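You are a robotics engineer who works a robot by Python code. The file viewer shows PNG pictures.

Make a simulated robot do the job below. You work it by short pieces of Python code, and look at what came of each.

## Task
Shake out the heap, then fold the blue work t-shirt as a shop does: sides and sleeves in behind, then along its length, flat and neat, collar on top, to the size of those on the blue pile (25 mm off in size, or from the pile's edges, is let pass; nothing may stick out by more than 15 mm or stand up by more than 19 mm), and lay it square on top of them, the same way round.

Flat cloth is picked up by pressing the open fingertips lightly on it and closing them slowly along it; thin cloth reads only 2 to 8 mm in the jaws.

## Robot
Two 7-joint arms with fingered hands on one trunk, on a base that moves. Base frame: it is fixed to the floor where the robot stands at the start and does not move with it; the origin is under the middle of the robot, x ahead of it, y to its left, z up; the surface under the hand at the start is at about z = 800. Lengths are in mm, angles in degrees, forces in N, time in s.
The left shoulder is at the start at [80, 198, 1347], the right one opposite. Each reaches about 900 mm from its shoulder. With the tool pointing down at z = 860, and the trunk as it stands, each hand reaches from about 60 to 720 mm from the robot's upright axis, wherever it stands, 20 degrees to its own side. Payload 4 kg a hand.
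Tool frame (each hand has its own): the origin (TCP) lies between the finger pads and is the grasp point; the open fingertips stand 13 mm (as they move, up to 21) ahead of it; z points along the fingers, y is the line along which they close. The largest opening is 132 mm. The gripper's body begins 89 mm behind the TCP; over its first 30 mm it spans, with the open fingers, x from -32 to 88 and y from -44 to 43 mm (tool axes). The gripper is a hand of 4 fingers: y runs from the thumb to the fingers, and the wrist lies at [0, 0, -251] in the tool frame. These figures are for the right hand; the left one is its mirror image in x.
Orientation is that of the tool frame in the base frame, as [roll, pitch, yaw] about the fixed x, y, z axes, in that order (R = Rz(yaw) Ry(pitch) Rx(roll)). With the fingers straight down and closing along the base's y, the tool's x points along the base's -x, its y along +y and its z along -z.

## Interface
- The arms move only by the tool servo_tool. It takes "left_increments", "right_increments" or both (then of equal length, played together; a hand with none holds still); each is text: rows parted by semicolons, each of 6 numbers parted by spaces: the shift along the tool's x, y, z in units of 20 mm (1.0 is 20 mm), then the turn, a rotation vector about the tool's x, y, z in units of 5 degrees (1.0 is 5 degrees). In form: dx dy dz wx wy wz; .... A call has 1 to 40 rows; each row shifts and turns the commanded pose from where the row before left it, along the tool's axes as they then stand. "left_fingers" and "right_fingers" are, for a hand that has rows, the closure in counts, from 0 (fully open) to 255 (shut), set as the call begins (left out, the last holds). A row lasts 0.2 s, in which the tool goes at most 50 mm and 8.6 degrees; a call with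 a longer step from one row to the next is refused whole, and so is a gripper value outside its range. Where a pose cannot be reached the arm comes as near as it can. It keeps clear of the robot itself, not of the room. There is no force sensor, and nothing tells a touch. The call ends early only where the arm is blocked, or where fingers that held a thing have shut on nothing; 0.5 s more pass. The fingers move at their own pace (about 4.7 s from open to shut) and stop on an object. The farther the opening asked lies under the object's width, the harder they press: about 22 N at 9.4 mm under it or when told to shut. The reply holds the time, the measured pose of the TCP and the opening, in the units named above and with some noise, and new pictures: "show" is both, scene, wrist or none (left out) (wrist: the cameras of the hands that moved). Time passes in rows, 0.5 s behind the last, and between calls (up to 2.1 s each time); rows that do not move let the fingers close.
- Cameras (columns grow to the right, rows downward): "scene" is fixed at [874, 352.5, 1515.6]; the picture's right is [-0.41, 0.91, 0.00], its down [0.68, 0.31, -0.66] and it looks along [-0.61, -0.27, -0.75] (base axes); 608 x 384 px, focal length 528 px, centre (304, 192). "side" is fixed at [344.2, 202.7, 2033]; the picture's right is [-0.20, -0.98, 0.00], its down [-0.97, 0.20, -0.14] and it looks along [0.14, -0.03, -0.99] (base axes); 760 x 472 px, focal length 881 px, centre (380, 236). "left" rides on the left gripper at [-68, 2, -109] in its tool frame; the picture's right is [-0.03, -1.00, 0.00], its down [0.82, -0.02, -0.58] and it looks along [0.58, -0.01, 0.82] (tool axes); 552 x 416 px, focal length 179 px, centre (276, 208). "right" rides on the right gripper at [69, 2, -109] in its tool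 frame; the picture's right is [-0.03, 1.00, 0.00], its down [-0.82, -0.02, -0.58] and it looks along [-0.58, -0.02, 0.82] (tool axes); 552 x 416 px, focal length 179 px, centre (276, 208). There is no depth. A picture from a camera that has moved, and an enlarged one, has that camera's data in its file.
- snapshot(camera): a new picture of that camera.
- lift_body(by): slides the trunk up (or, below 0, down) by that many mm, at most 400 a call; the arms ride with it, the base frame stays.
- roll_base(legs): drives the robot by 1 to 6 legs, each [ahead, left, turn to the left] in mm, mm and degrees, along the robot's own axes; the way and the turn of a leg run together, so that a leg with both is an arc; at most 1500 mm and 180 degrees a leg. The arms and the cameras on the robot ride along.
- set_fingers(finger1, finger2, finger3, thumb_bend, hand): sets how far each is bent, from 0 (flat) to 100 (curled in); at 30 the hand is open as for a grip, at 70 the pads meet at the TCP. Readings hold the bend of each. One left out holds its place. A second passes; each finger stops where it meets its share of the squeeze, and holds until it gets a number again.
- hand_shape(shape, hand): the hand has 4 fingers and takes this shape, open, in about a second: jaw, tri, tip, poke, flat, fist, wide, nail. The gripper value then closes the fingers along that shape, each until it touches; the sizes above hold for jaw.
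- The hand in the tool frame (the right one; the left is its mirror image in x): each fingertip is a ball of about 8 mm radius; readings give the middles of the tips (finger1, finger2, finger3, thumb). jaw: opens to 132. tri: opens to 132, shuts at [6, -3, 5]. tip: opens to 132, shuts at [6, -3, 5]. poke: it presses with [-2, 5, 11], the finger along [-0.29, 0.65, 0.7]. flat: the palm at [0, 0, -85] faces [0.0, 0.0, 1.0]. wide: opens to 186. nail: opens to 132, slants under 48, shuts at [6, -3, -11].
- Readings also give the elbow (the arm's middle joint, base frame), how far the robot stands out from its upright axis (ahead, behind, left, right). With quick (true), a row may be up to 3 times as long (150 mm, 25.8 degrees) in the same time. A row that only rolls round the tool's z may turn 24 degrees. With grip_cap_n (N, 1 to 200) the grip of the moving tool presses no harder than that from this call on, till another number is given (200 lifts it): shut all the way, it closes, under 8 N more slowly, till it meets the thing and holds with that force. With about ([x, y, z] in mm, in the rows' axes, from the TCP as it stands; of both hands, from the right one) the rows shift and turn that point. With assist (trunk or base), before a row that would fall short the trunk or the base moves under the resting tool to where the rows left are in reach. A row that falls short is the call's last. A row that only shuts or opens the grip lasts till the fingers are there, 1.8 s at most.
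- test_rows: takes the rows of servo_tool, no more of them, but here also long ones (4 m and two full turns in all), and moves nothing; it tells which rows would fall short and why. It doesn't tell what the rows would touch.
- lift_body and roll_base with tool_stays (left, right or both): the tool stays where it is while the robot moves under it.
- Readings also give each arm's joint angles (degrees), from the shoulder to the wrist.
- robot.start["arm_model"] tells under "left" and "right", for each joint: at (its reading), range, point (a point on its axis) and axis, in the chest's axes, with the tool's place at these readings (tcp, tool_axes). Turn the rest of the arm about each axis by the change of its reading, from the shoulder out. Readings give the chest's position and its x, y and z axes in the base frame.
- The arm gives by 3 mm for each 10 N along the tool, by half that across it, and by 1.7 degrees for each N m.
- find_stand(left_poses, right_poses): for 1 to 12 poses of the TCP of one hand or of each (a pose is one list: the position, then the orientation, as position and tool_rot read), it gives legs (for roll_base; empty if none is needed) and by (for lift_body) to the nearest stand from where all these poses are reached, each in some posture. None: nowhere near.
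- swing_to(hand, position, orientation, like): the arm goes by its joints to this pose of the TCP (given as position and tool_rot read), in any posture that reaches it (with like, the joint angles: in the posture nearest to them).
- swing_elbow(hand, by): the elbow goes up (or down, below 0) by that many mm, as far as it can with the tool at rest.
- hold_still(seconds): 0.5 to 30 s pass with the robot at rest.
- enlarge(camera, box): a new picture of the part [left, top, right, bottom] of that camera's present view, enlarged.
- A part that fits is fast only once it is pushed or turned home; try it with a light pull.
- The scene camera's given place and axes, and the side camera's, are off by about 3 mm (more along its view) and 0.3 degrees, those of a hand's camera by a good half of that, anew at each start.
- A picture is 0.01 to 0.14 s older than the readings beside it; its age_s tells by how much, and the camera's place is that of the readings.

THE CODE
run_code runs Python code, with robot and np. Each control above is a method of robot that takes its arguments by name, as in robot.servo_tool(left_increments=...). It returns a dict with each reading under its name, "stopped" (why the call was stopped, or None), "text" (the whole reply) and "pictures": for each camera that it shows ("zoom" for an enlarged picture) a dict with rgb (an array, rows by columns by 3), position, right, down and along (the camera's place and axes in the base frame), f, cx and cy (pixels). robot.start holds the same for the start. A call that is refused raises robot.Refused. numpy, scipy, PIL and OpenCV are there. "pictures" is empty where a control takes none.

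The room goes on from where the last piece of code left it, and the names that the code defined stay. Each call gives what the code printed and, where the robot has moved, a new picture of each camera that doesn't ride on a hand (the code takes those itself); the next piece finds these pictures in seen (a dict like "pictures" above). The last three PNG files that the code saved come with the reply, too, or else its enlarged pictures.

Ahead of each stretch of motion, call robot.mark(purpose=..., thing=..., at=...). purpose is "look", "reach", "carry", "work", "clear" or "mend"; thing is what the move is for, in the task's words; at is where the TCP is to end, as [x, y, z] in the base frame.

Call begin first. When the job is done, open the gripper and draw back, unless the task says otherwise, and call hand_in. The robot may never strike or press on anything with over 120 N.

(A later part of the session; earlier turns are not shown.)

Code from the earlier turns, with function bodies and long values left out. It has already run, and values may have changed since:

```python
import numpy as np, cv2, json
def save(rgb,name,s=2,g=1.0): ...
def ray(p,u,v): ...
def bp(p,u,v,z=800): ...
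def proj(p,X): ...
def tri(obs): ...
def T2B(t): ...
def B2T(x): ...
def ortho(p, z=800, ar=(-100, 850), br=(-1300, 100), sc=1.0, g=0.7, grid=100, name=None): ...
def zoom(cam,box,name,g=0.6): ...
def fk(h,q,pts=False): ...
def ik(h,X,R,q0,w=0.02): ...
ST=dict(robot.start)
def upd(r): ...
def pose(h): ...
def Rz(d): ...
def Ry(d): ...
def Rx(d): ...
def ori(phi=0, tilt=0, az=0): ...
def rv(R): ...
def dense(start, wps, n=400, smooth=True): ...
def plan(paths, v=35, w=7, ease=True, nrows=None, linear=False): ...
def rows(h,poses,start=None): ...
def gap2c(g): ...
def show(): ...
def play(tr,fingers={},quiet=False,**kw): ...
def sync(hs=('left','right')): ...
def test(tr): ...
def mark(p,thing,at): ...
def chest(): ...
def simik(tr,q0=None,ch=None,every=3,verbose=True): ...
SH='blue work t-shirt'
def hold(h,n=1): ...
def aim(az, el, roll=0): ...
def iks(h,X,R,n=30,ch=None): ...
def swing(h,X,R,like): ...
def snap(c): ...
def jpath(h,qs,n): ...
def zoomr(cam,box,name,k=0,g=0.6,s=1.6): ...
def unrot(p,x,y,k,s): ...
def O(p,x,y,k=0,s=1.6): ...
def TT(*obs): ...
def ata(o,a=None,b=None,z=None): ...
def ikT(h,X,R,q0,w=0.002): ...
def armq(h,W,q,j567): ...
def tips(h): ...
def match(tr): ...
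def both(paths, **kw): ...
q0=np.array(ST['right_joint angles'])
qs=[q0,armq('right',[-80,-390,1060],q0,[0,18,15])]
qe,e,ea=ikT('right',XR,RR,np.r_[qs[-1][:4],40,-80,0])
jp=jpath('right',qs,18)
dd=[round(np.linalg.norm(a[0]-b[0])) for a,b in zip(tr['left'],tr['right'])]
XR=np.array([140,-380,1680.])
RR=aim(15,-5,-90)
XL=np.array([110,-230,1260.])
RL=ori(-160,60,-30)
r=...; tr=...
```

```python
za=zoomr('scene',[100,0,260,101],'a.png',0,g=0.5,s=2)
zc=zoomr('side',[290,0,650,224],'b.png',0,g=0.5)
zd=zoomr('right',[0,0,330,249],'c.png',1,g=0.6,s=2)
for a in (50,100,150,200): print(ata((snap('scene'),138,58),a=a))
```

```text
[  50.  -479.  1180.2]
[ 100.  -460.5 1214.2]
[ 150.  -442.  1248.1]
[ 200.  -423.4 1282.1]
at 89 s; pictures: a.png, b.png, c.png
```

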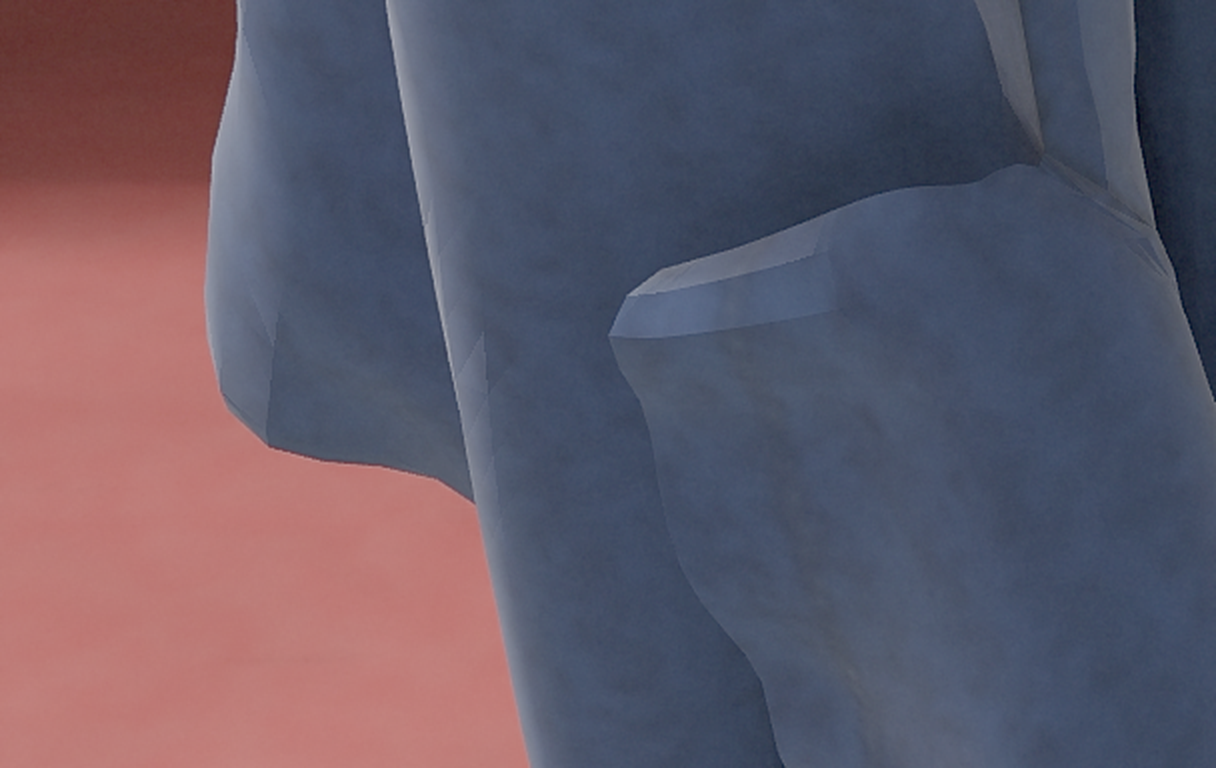

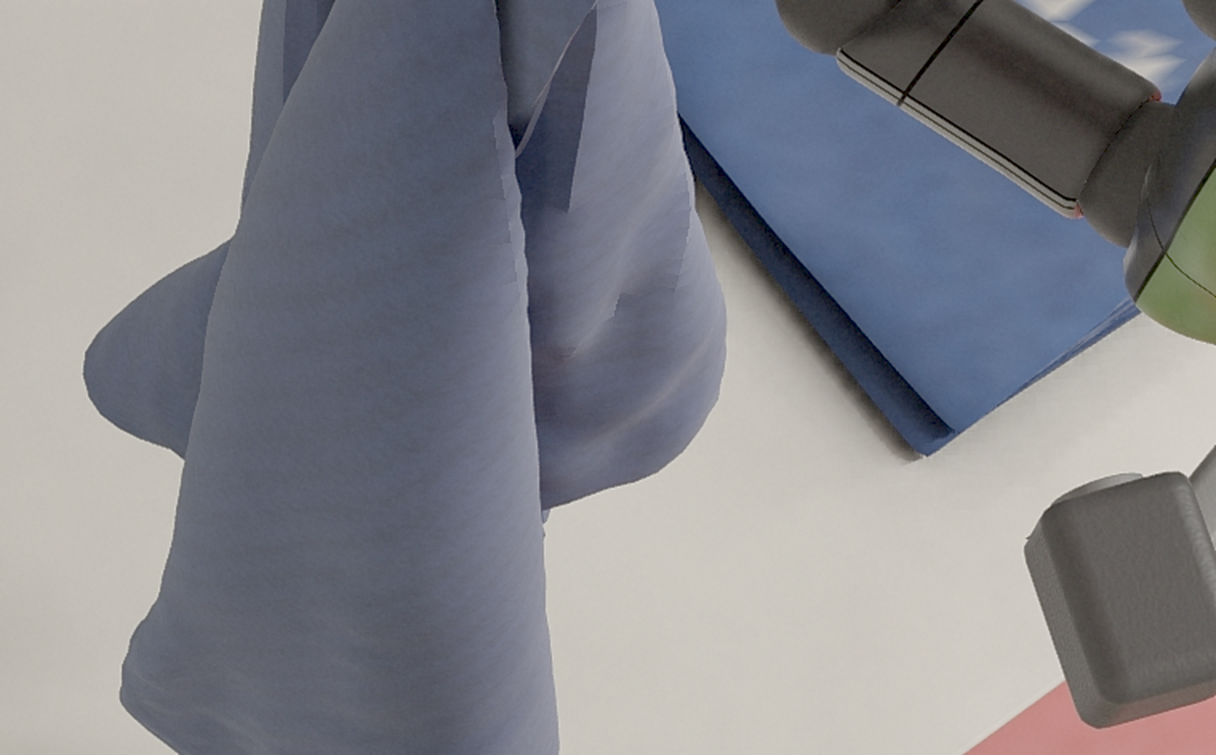

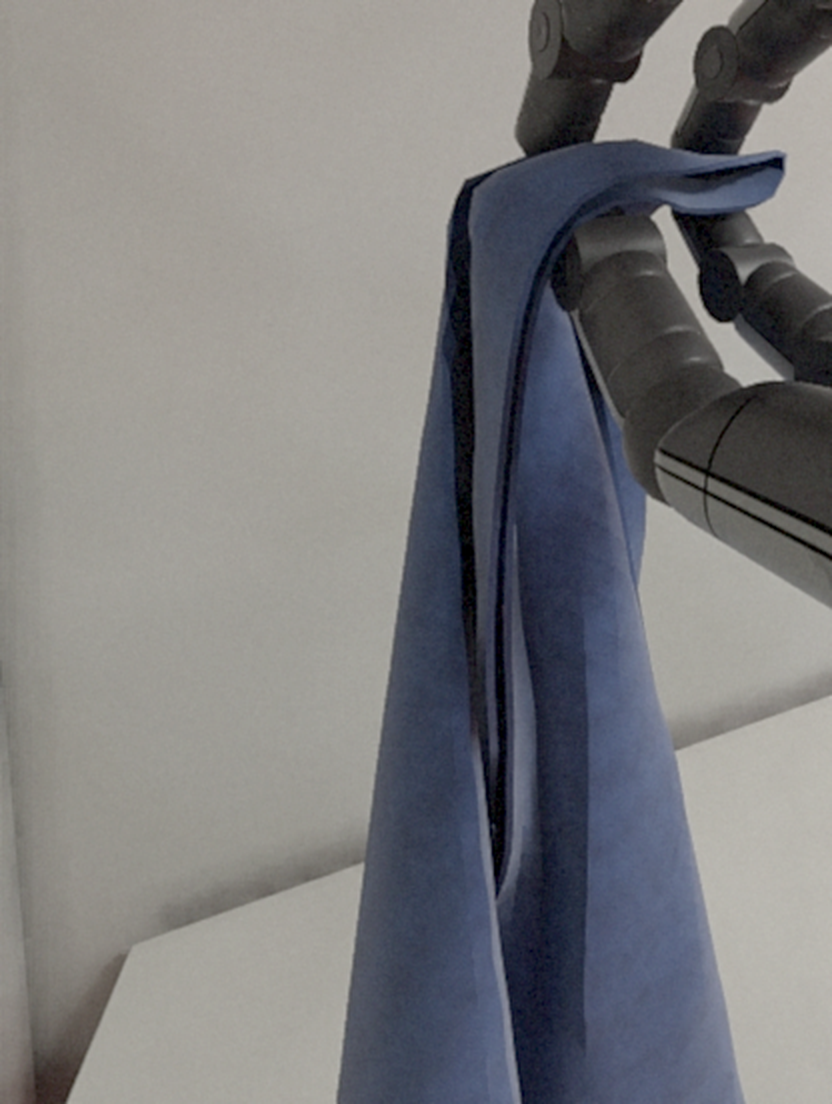

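```python
XR=np.array([160,-400,1640.]);RR=aim(-45,-3,-90)
XL=np.array([-10,-230,1210.]);RL=aim(-40,-5,180)
tr=both({'right':[(XR,RR)],'left':[(XL,RL)]},v=30,w=6)
r=test(tr);simik(tr,every=8)
if 'short' not in r['text']:
    for h in tr: tr[h]+=[tr[h][-1]]*3
    mark('reach',SH,XL);r=play(tr)
    pl=snap('left');save(pl['rgb'],'b.png',2,0.6)
    zb=zoomr('scene',[60,0,520,290],'c.png',0,g=0.5,s=2)
```

```text
left hand would fall short: row 13, 15, 17 (row 13: joint 2, 4 at its end (1 is at the shoulder); short by 7.0 mm and 6.0 degrees; the last pose is in reach with the trunk moved by -400.0 mm; with assist the robot looks for a place from which the rows are in reach)
left fingertips at the last pose, as now bent (base frame): [[358.0, 225.0, 1228.0], [355.0, 226.0, 1192.0], [332.0, 143.0, 1192.0], [336.0, 142.0, 1228.0]]
right fingertips at the last pose, as now bent (base frame): [[578.0, 113.0, 1650.0], [564.0, 80.0, 1647.0], [563.0, 80.0, 1633.0], [576.0, 113.0, 1636.0]]
right 0 [ 140.4 -380.4 1679.2] q [ -30.   62.   65.   50.   45. -114.   37.] e 0.0 0.0
right 8 [ 150. -390. 1660.] q [ -49.   62.   56.   55.   -5. -109.   39.] e 0.0 0.0
right 16 [ 159.6 -399.6 1640.8] q [ -57.   72.   40.   44.  -43. -106.   57.] e 0.0 0.0
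right 17 [ 160. -400. 1640.] q [ -57.   73.   39.   43.  -44. -106.   58.] e 0.0 0.0
left 0 [  19.4 -151.5 1249.2] q [  81.  -54.   61.  139.  130. -130.    8.] e 0.0 0.0
left 8 [   5. -190. 1230.] q [  77.  -63.   52.  144.  127. -124.   39.] e 0.3 0.1
left 16 [  -9.4 -228.5 1210.8] q [  71.  -63.   41.  144.  123. -113.   67.] e 20.9 3.3
left 17 [ -10. -230. 1210.] q [  70.  -63.   40.  144.  123. -113.   68.] e 21.8 3.5
at 89 s; pictures: scene, side
```

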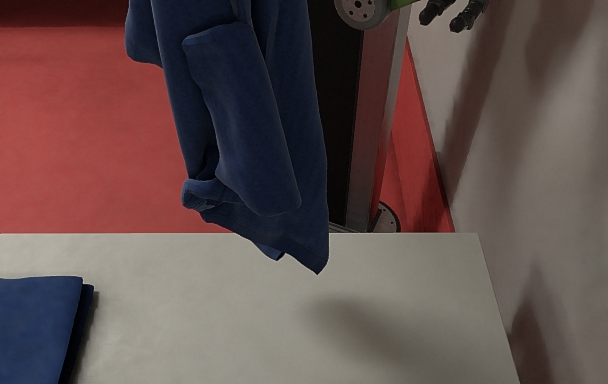

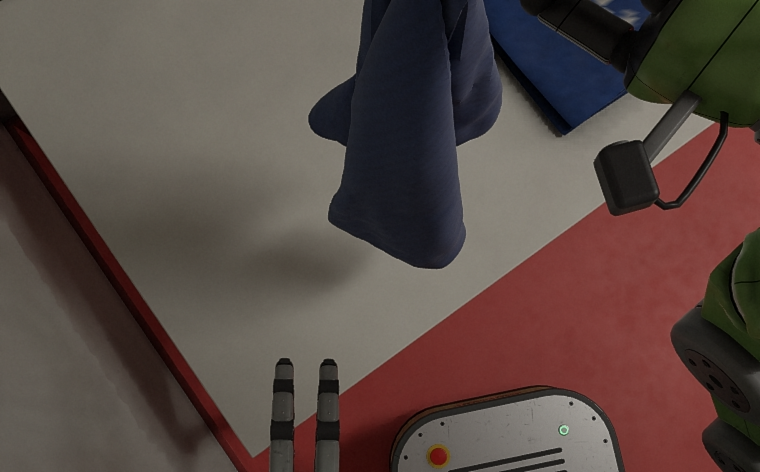

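```python
XR=np.array([185,-420,1630.]);RR=aim(-45,-3,-90)
XL=np.array([30,-255,1150.]);RL=aim(-42,-3,180)
tr=both({'right':[(XR,RR)],'left':[(XL,RL)]},v=30,w=6)
r=test(tr)
if 'short' not in r['text']:
    for h in tr: tr[h]+=[tr[h][-1]]*3
    mark('reach',SH,XL);r=play(tr)
    pl=snap('left');save(pl['rgb'],'b.png',2,0.6)
    zb=zoomr('scene',[60,0,520,290],'c.png',0,g=0.5,s=2)
```

```text
left hand would fall short: row 12, 13, 14, 15, 16, 17 (row 12: the arm would meet the robot's body; short by 8.0 mm and 5.0 degrees; the last pose is in reach with the trunk moved by -400.0 mm; with assist the robot looks for a place from which the rows are in reach)
left fingertips at the last pose, as now bent (base frame): [[406.0, 218.0, 1168.0], [404.0, 219.0, 1132.0], [378.0, 137.0, 1132.0], [380.0, 136.0, 1169.0]]
right fingertips at the last pose, as now bent (base frame): [[609.0, 105.0, 1640.0], [595.0, 72.0, 1637.0], [594.0, 72.0, 1623.0], [607.0, 105.0, 1626.0]]
at 89 s; pictures: scene, side
```

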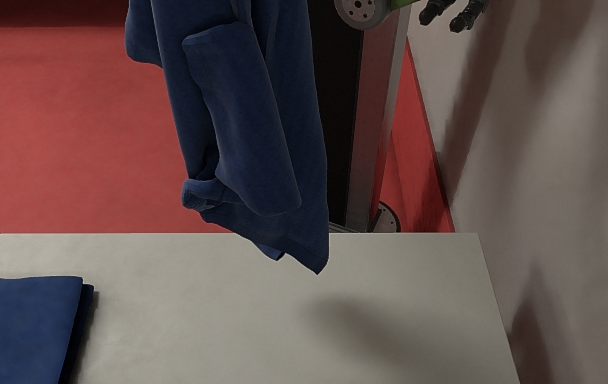

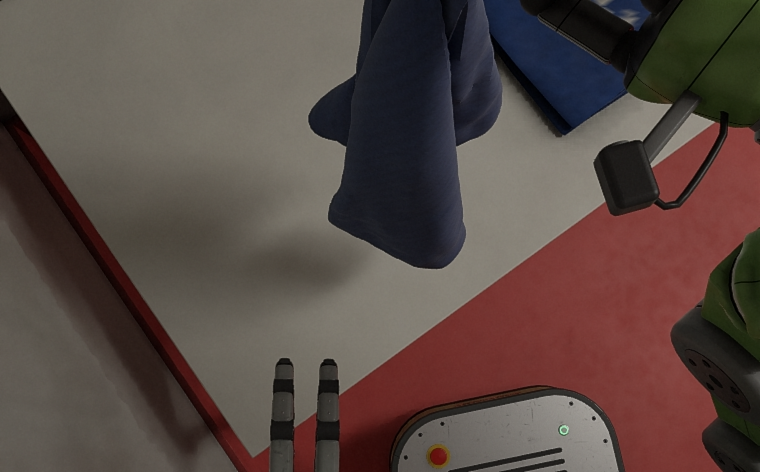

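```python
XR=np.array([175,-460,1635.]);RR=aim(-60,-3,-90)
XL=np.array([75,-260,1170.]);RL=aim(-58,-3,180)
tr=both({'right':[(XR,RR)],'left':[(XL,RL)]},v=30,w=6)
r=test(tr)
if 'short' not in r['text']:
    for h in tr: tr[h]+=[tr[h][-1]]*3
    mark('reach',SH,XL);r=play(tr)
    pl=snap('left');save(pl['rgb'],'b.png',2,0.6)
    zb=zoomr('scene',[20,0,480,290],'c.png',0,g=0.5,s=2)
```

```text
every row is in reach
left fingertips at the last pose, as now bent (base frame): [[459.0, 226.0, 1188.0], [457.0, 227.0, 1152.0], [409.0, 155.0, 1152.0], [412.0, 154.0, 1189.0]]
right fingertips at the last pose, as now bent (base frame): [[619.0, 61.0, 1645.0], [597.0, 32.0, 1642.0], [597.0, 33.0, 1628.0], [617.0, 61.0, 1631.0]]
STOPPED stopped in row 13 (right hand): the arm was blocked; the commanded pose is now the measured one
clock: 91.9
left_position: [393.6, 225.2, 1200.6]
left_tool_rot: [110.7, 53.1, 79.2]
left_finger_gap: 70.9
left_shape: jaw
left_bend: [49.0, 49.0, 49.0, 49.0]
left_fingertips: [[-17.7, 42.6, 5.1], [18.3, 43.0, 5.2], [18.3, -43.4, 5.4], [-19.1, -42.8, 5.8]]
left_joint angles: [56.1, -59.7, 65.0, 122.8, 113.7, -113.2, 40.5]
left_elbow: [28.0, 120.0, 1095.0]
right_position: [577.6, 73.1, 1652.3]
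right_tool_rot: [93.8, 0.6, 82.6]
right_finger_gap: 0.0
right_shape: jaw
right_bend: [68.0, 70.0, 70.0, 70.0]
right_fingertips: [[17.6, 10.4, 7.0], [-18.1, 6.7, 5.7], [-18.3, -6.5, 5.7], [17.0, -4.0, 5.7]
left [  53.6 -216.  1200.6] err [0. 0. 0.] 0.0 deg gap 70.9 q [56.1, -59.7, 65.0, 122.8, 113.7, -113.2, 40.5]
right [ 159.4 -430.  1652.3] err [0. 0. 0.] 0.0 deg gap 0.0 q [-50.7, 65.4, 50.6, 51.4, -24.7, -105.4, 43.5]
at 93 s; pictures: scene, side, b.png, c.png
```

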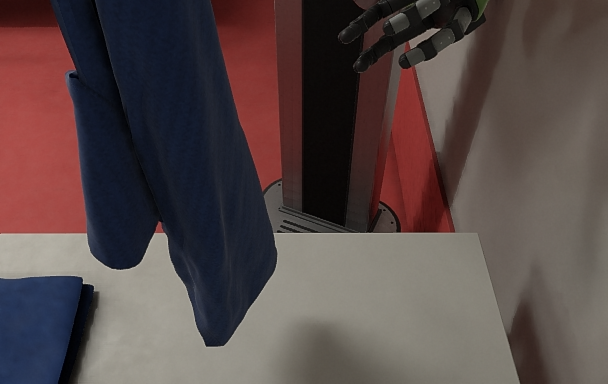

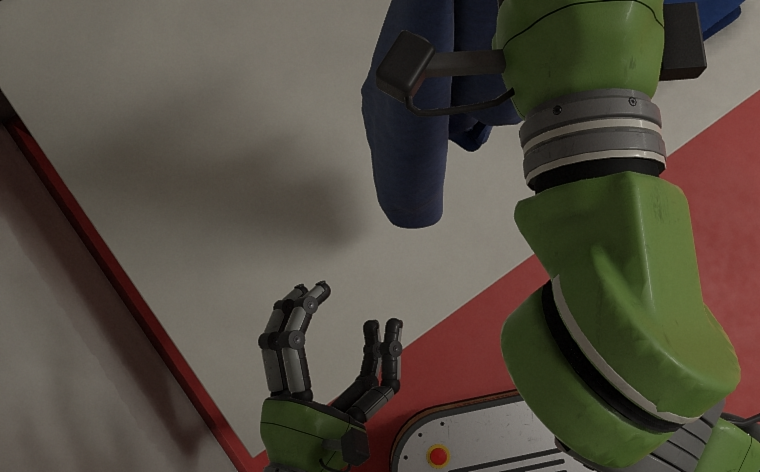

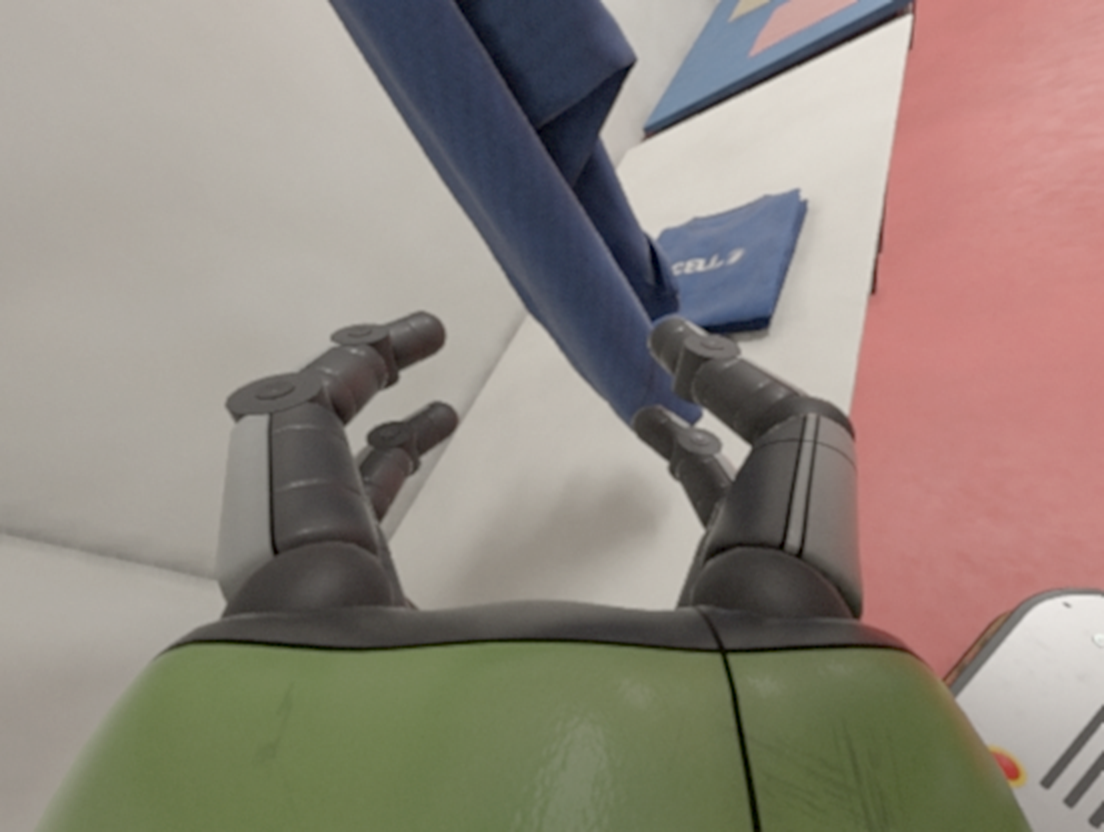

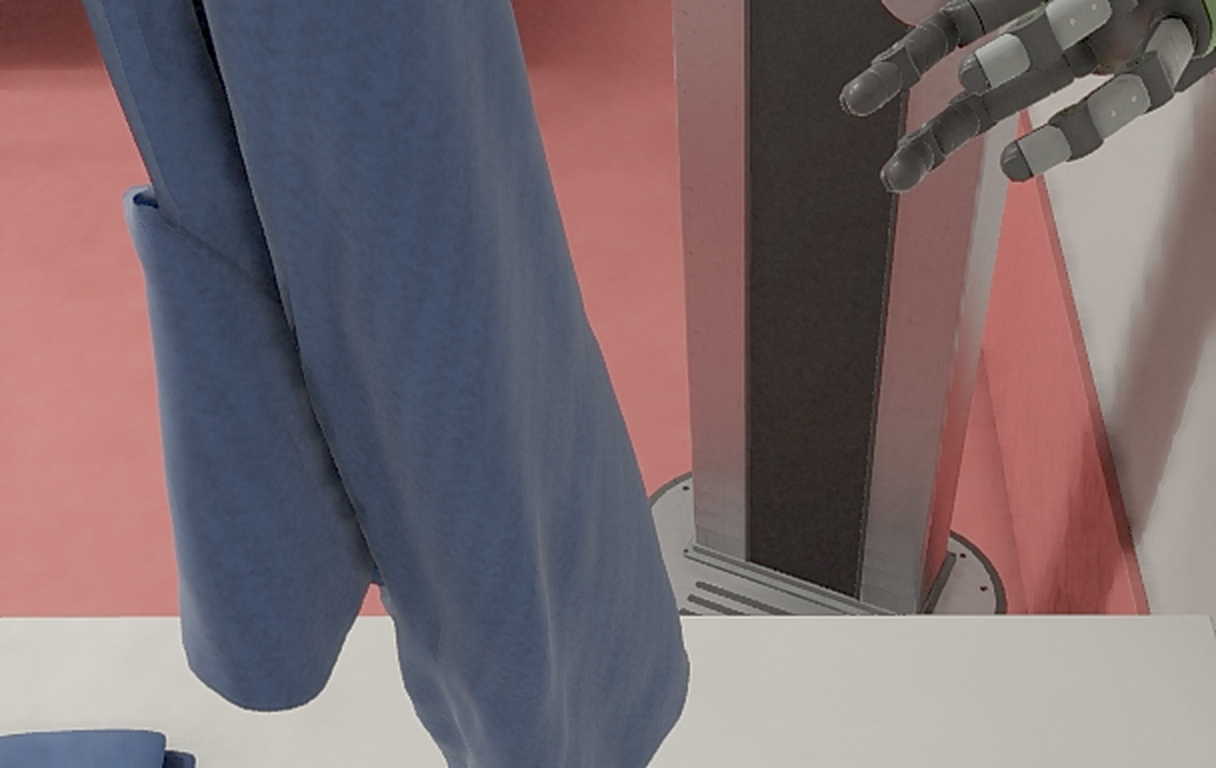

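```python
print(r['text'])
za=zoomr('left',[190,0,370,136],'a.png',0,g=0.6,s=2)
zc=zoomr('side',[330,0,760,267],'b.png',0,g=0.5)
zd=zoomr('left',[300,0,500,190],'c.png',0,g=0.6,s=2)
```

```text
clock: 91.9
left_position: [393.6, 225.2, 1200.6]
left_tool_rot: [110.7, 53.1, 79.2]
left_finger_gap: 70.9
left_shape: jaw
left_bend: [49.0, 49.0, 49.0, 49.0]
left_fingertips: [[-17.7, 42.6, 5.1], [18.3, 43.0, 5.2], [18.3, -43.4, 5.4], [-19.1, -42.8, 5.8]]
left_joint angles: [56.1, -59.7, 65.0, 122.8, 113.7, -113.2, 40.5]
left_elbow: [28.0, 120.0, 1095.0]
right_position: [577.6, 73.1, 1652.3]
right_tool_rot: [93.8, 0.6, 82.6]
right_finger_gap: 0.0
right_shape: jaw
right_bend: [68.0, 70.0, 70.0, 70.0]
right_fingertips: [[17.6, 10.4, 7.0], [-18.1, 6.7, 5.7], [-18.3, -6.5, 5.7], [17.0, -4.0, 5.7]]
right_joint angles: [-50.7, 65.4, 50.6, 51.4, -24.7, -105.4, 43.5]
right_elbow: [262.0, 25.0, 1380.0]
left joints allow a turn about the tool's z of: [230.0, 0.0]
right joints allow a turn about the tool's z of: [130.0, -220.0]
trunk travel left (down, up): [-753.0, 87.0]
robot x, y, heading: [0.2, -0.3, -0.1]
stands out: [600.0, 280.0, 390.0, 290.0]
chest position: [1.8, 1.2, 1343.3]
chest axes: [[1.0, 0.0, -0.0013], [0.0, 1.0, -0.0009], [0.0013, 0.0009, 1.0]]
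stopped in row 13 (right hand): the arm was blocked; the commanded pose is now the measured one
at 95 s; pictures: a.png, b.png, c.png
```

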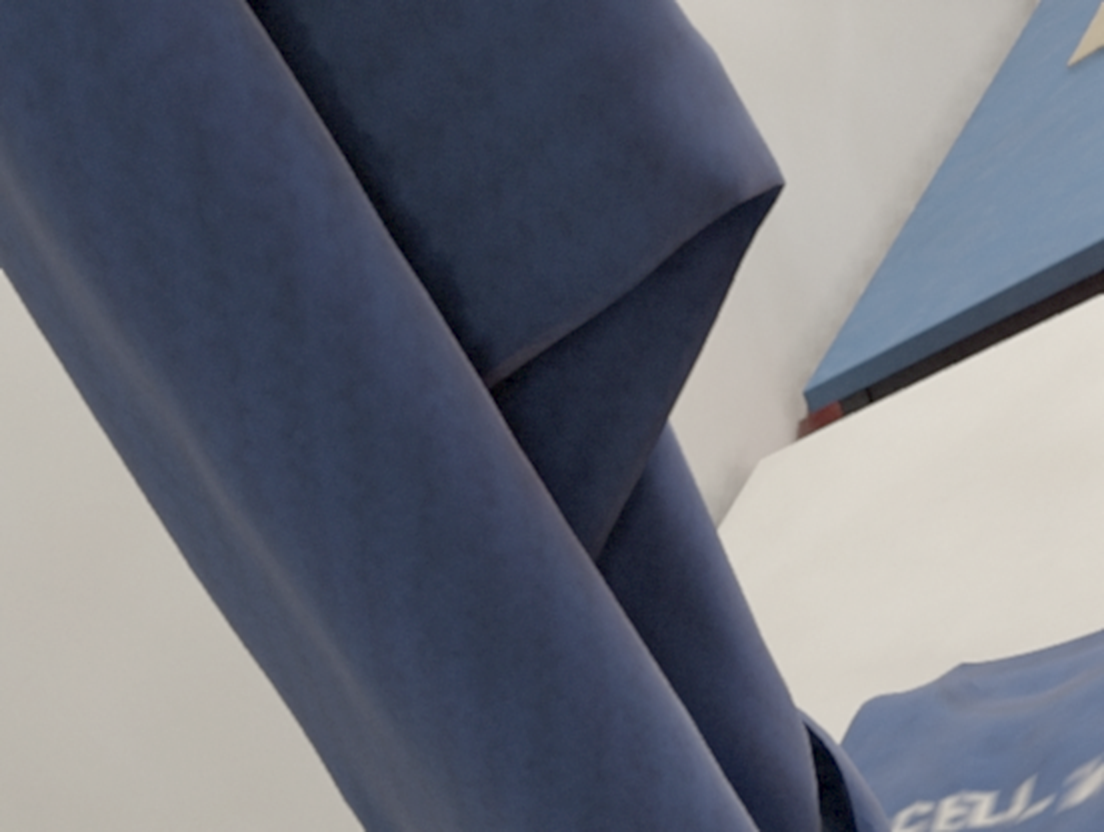

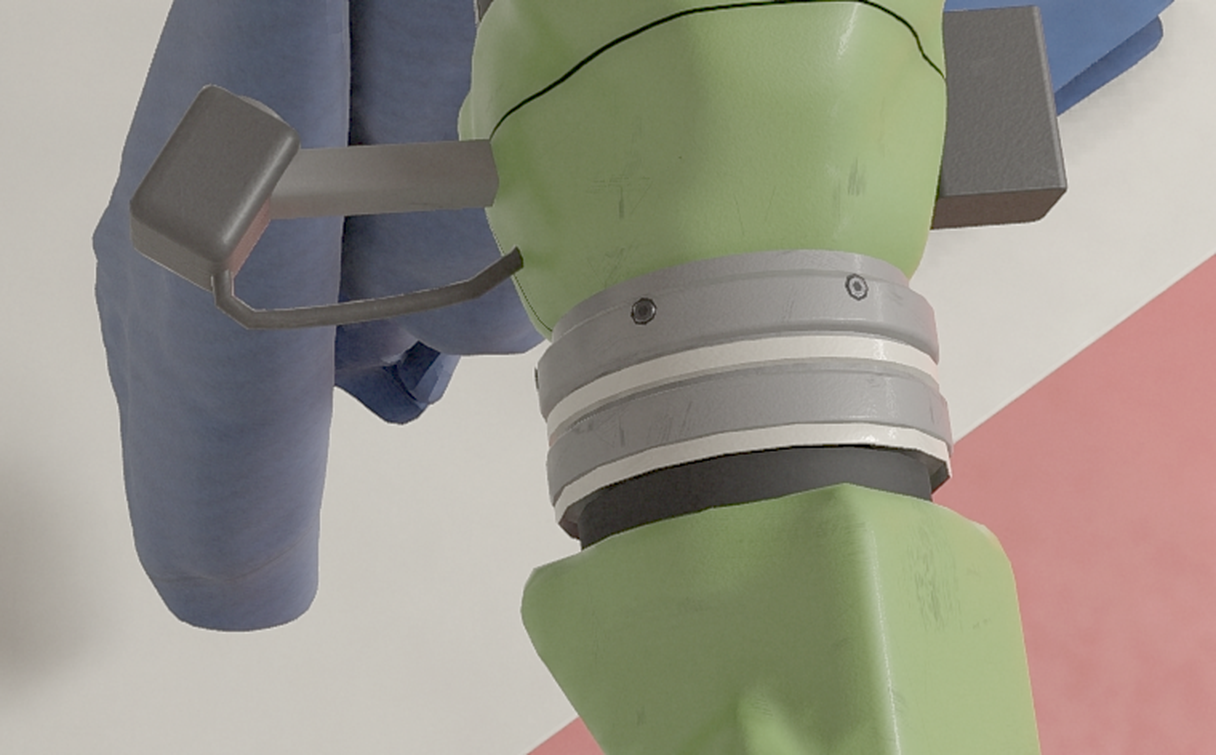

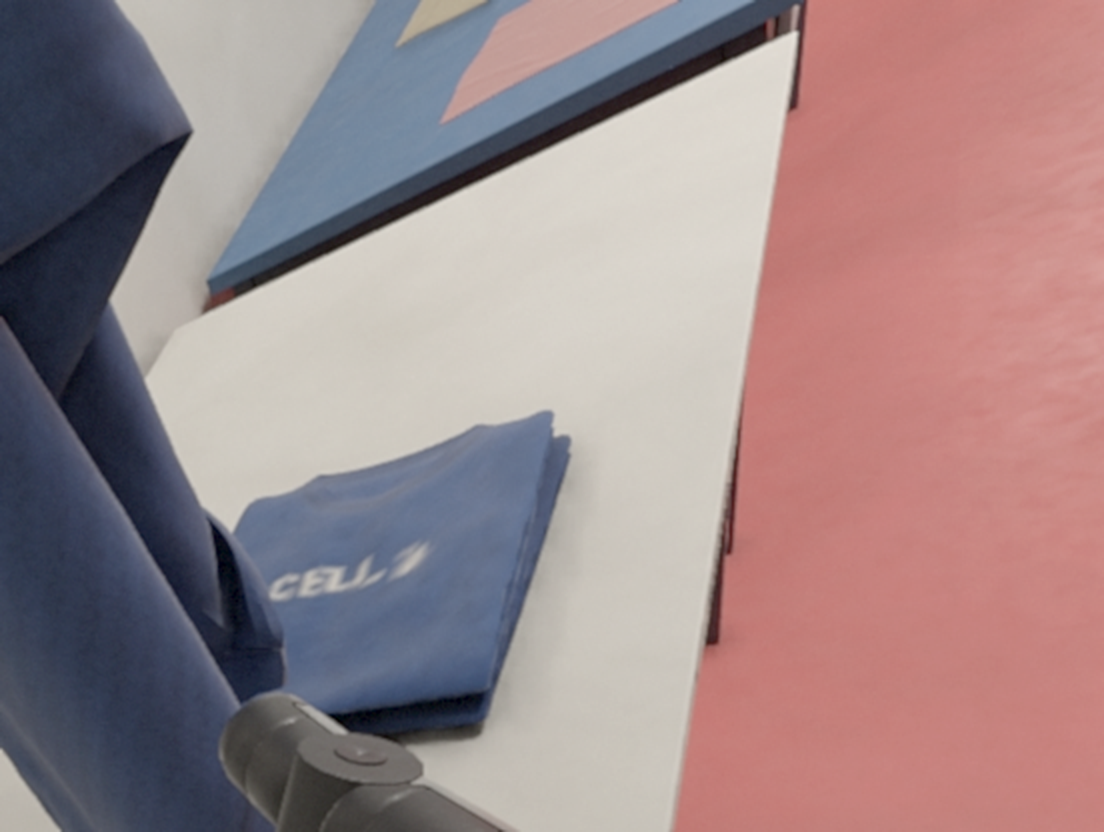

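```python
pl=snap('left');ps=snap('side')
for sp in [(550,335),(500,354),(420,345),(340,367)]:
    print(sp,'P2',TT(O(za,783,183,0,2),O(zc,*sp)),'P1',TT(O(za,490,385,0,2),O(zc,*sp)))
for z in (900,1000,1100,1200): print(z,[ata(O(zc,*sp),z=z) for sp in [(235,630),(95,240),(335,380)]])
print(B2T(pl['position']))
# table legs
for xy in [(712,643),(728,553),(795,108)]: print(ata(O(zd,*xy,0,2),z=0))
zR=zoomr('right',[0,40,300,266],'a.png',1,g=0.6,s=2)
zS=zoomr('scene',[40,0,300,164],'b.png',0,g=0.5,s=2)
```

```text
(550, 335) P2 (array([ 104.3, -460.7, 1226.5]), [[-1.3, 1.1], [1.0, 0.6]]) P1 (array([ 129.9, -435.3, 1237.1]), [[61.9, -64.1], [-63.5, -15.7]])
(500, 354) P2 (array([ 103.3, -445. , 1229. ]), [[-14.8, 11.6], [10.5, 5.7]]) P1 (array([ 129. , -422.7, 1237.5]), [[51.1, -50.8], [-50.3, -12.9]])
(420, 345) P2 (array([ 109.7, -429.6, 1231.5]), [[-44.4, 32.4], [30.8, 17.2]]) P1 (array([ 137. , -411.9, 1236.6]), [[27.1, -25.0], [-26.0, -7.1]])
(340, 367) P2 (array([ 109.4, -406.3, 1236. ]), [[-71.6, 49.5], [46.8, 26.9]]) P1 (array([ 137.1, -392.9, 1238.4]), [[5.2, -4.5], [-4.8, -1.3]])
900 [array([ 120.9, -357.1,  900. ]), array([ 309.9, -413.2,  900. ]), array([ 189.1, -464.7,  900. ])]
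1000 [array([ 110.1, -344.7, 1000. ]), array([ 282.4, -395.8, 1000. ]), array([ 172.4, -442.8, 1000. ])]
1100 [array([  99.4, -332.3, 1100. ]), array([ 255. , -378.5, 1100. ]), array([ 155.6, -420.9, 1100. ])]
1200 [array([  88.7, -319.8, 1200. ]), array([ 227.6, -361.1, 1200. ]), array([ 138.9, -399. , 1200. ])]
[ -34.7 -165.5 1279.7]
[   49.9 -1541.      0. ]
[   47.5 -1769.9    -0. ]
[   53.4 -3471.1     0. ]
at 95 s; pictures: a.png, b.png
```

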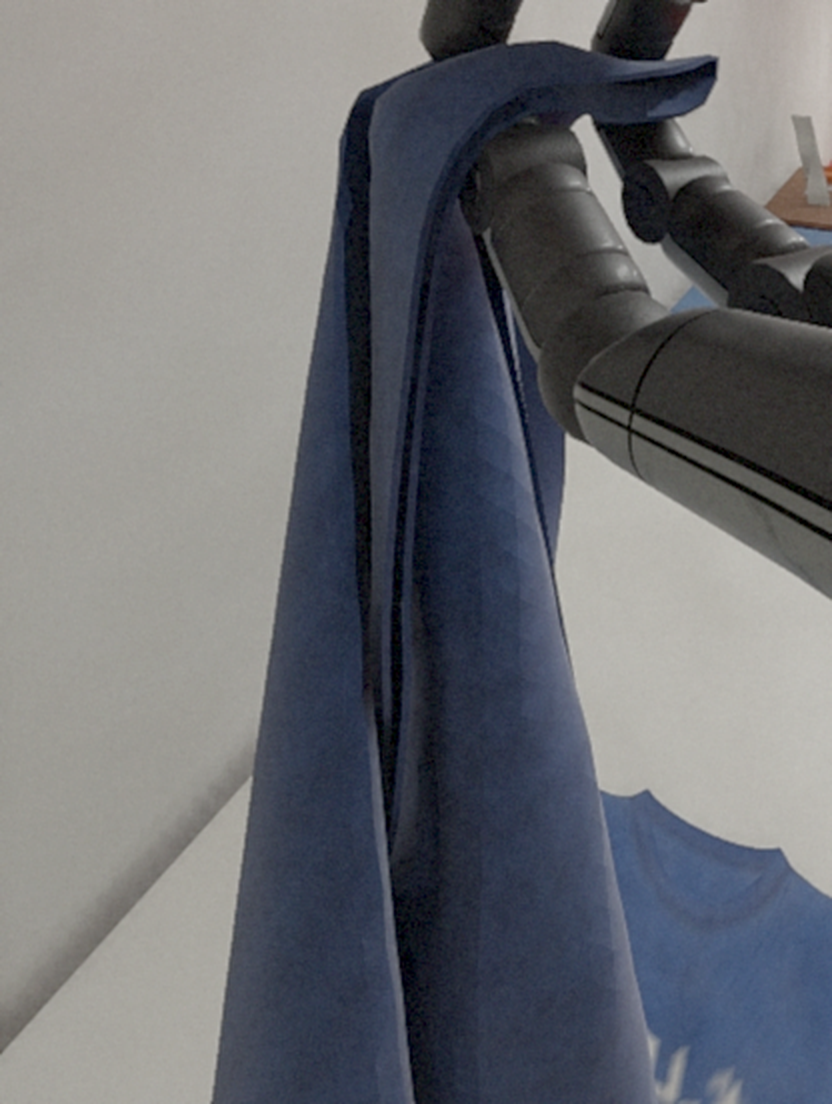

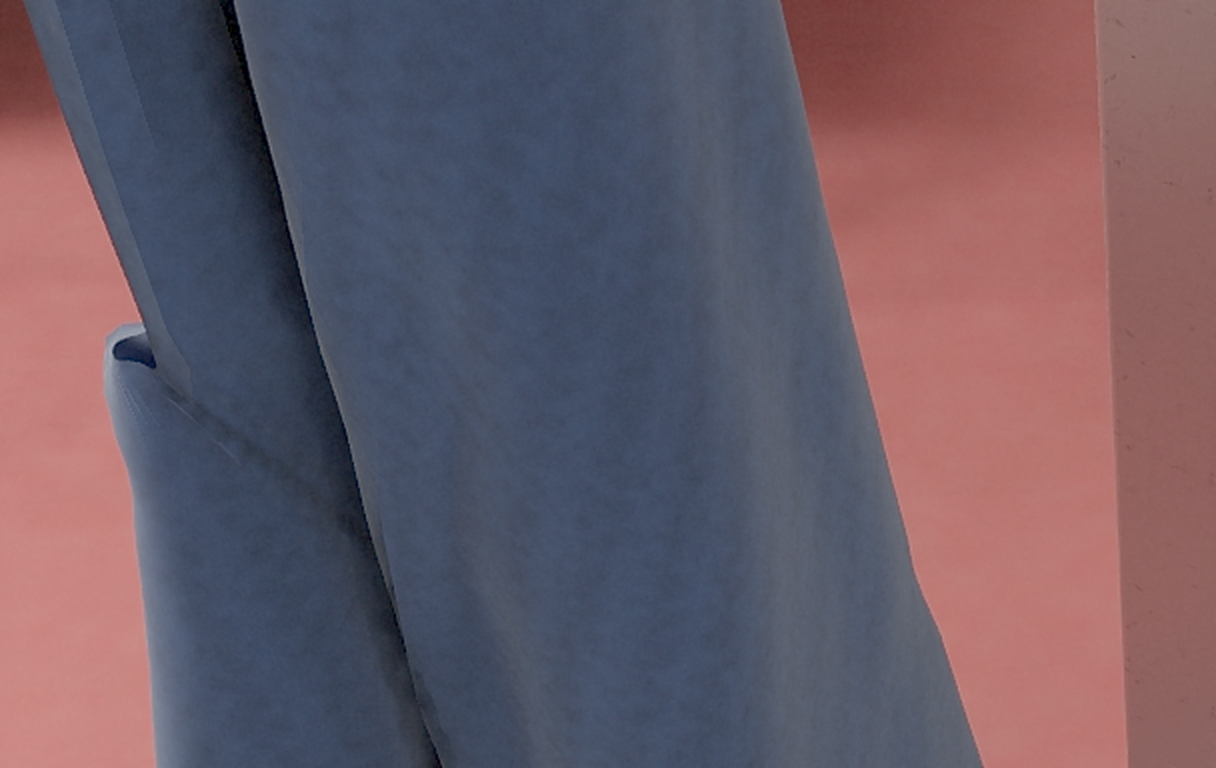

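```python
XR=np.array([130,-340,1330.]);RR=aim(0,-25,-90)
XL=np.array([20,-190,980.]);RL=aim(-50,-18,180)
tr=both({'right':[([290,-470,1610],aim(-15,-3,-90)),([280,-455,1500],aim(-10,-10,-90)),(XR,RR)],'left':[([45,-205,1090],aim(-50,-12,170)),(XL,RL)]},v=30,w=6)
r=test(tr);simik(tr,every=5)
```

```text
every row is in reach
left fingertips at the last pose, as now bent (base frame): [[381.0, 269.0, 996.0], [371.0, 274.0, 961.0], [333.0, 196.0, 961.0], [345.0, 191.0, 996.0]]
right fingertips at the last pose, as now bent (base frame): [[518.0, 165.0, 1336.0], [531.0, 131.0, 1334.0], [525.0, 129.0, 1321.0], [512.0, 161.0, 1324.0]]
right 0 [ 167.7 -432.8 1652.2] q [ -49.   66.   50.   50.  -23. -104.   44.] e 0.0 0.0
right 5 [ 289.2 -469.8 1614.4] q [-33.  66.  43.  46.  -3. -84.  35.] e 0.0 0.0
right 10 [ 272.9 -447.2 1472.9] q [-32.  41.  53.  60.  11. -92.  35.] e 0.0 0.0
right 15 [ 193.6 -385.8 1369.1] q [ -39.   18.   62.   76.   17. -107.   41.] e 0.0 0.0
right 19 [ 130. -340. 1330.] q [ -47.    6.   68.   84.   18. -117.   48.] e 0.0 0.0
left 0 [  53.6 -216.  1199.6] q [  56.  -59.   65.  122.  113. -113.   41.] e 0.0 0.0
left 5 [  52.  -213.6 1169.1] q [  57.  -63.   63.  120.  112. -110.   50.] e 0.0 0.0
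left 10 [  47.5 -207.8 1114.9] q [  59.  -63.   56.  117.  112. -109.   58.] e 0.0 0.0
left 15 [  33.8 -197.8 1034.6] q [  63.  -61.   49.  111.  111. -112.   50.] e 0.0 0.0
left 19 [  20. -190.  980.] q [  68.  -59.   44.  107.  110. -115.   39.] e 0.0 0.0
at 95 s; pictures: scene, side
```

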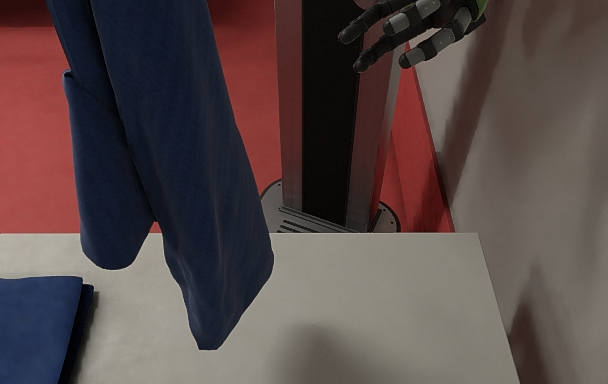

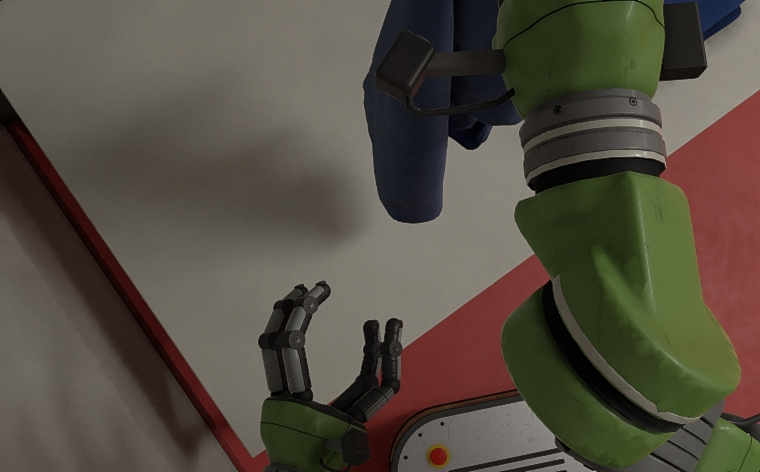

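```python
XR=np.array([120,-340,1330.])
tr=both({'right':[([310,-425,1610],aim(-8,-3,-90)),([300,-420,1490],aim(-5,-10,-90)),(XR,RR)],'left':[([45,-205,1090],aim(-50,-12,170)),(XL,RL)]},v=28,w=6)
r=test(tr)
if 'short' not in r['text']:
    mark('work','shake out the heap',XR);r=play(tr)
    pl=snap('left');save(pl['rgb'],'a.png',2,0.6)
    zb=zoomr('scene',[20,0,608,384],'b.png',0,g=0.5,s=2)
    zc=zoomr('side',[230,0,660,267],'c.png',0,g=0.5)
```

```text
every row is in reach
left fingertips at the last pose, as now bent (base frame): [[381.0, 269.0, 996.0], [371.0, 274.0, 961.0], [333.0, 196.0, 961.0], [344.0, 191.0, 996.0]]
right fingertips at the last pose, as now bent (base frame): [[509.0, 161.0, 1336.0], [521.0, 127.0, 1334.0], [516.0, 125.0, 1321.0], [503.0, 157.0, 1324.0]]
STOPPED stopped in row 3 (left hand): the arm was blocked; the commanded pose is now the measured one
clock: 95.9
left_position: [392.9, 226.4, 1198.1]
left_tool_rot: [111.8, 55.4, 81.0]
left_finger_gap: 70.9
left_shape: jaw
left_bend: [49.0, 49.0, 49.0, 49.0]
left_fingertips: [[-17.7, 42.6, 5.1], [18.3, 43.0, 5.2], [18.3, -43.4, 5.4], [-19.1, -42.8, 5.8]]
left_joint angles: [56.4, -60.1, 65.3, 122.8, 113.7, -113.1, 42.8]
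left_elbow: [28.0, 119.0, 1093.0]
right_position: [596.1, 83.0, 1651.0]
right_tool_rot: [93.9, 0.9, 84.5]
right_finger_gap: 0.0
right_shape: jaw
right_bend: [68.0, 70.0, 70.0, 70.0]
right_fingertips: [[17.6, 10.4, 7.0], [-18.1, 6.7, 5.7], [-18.3, -6.5, 5.7], [17.0, -4.0, 5.7]
left [  53.4 -214.6 1198.1] err [0. 0. 0.] 0.0 deg gap 70.9 q [56.4, -60.1, 65.3, 122.8, 113.7, -113.1, 42.8]
right [ 180.4 -428.5 1651. ] err [0. 0. 0.] 0.0 deg gap 0.0 q [-48.9, 67.5, 48.8, 49.0, -22.4, -102.9, 43.3]
at 97 s; pictures: scene, side, a.png, b.png, c.png
```

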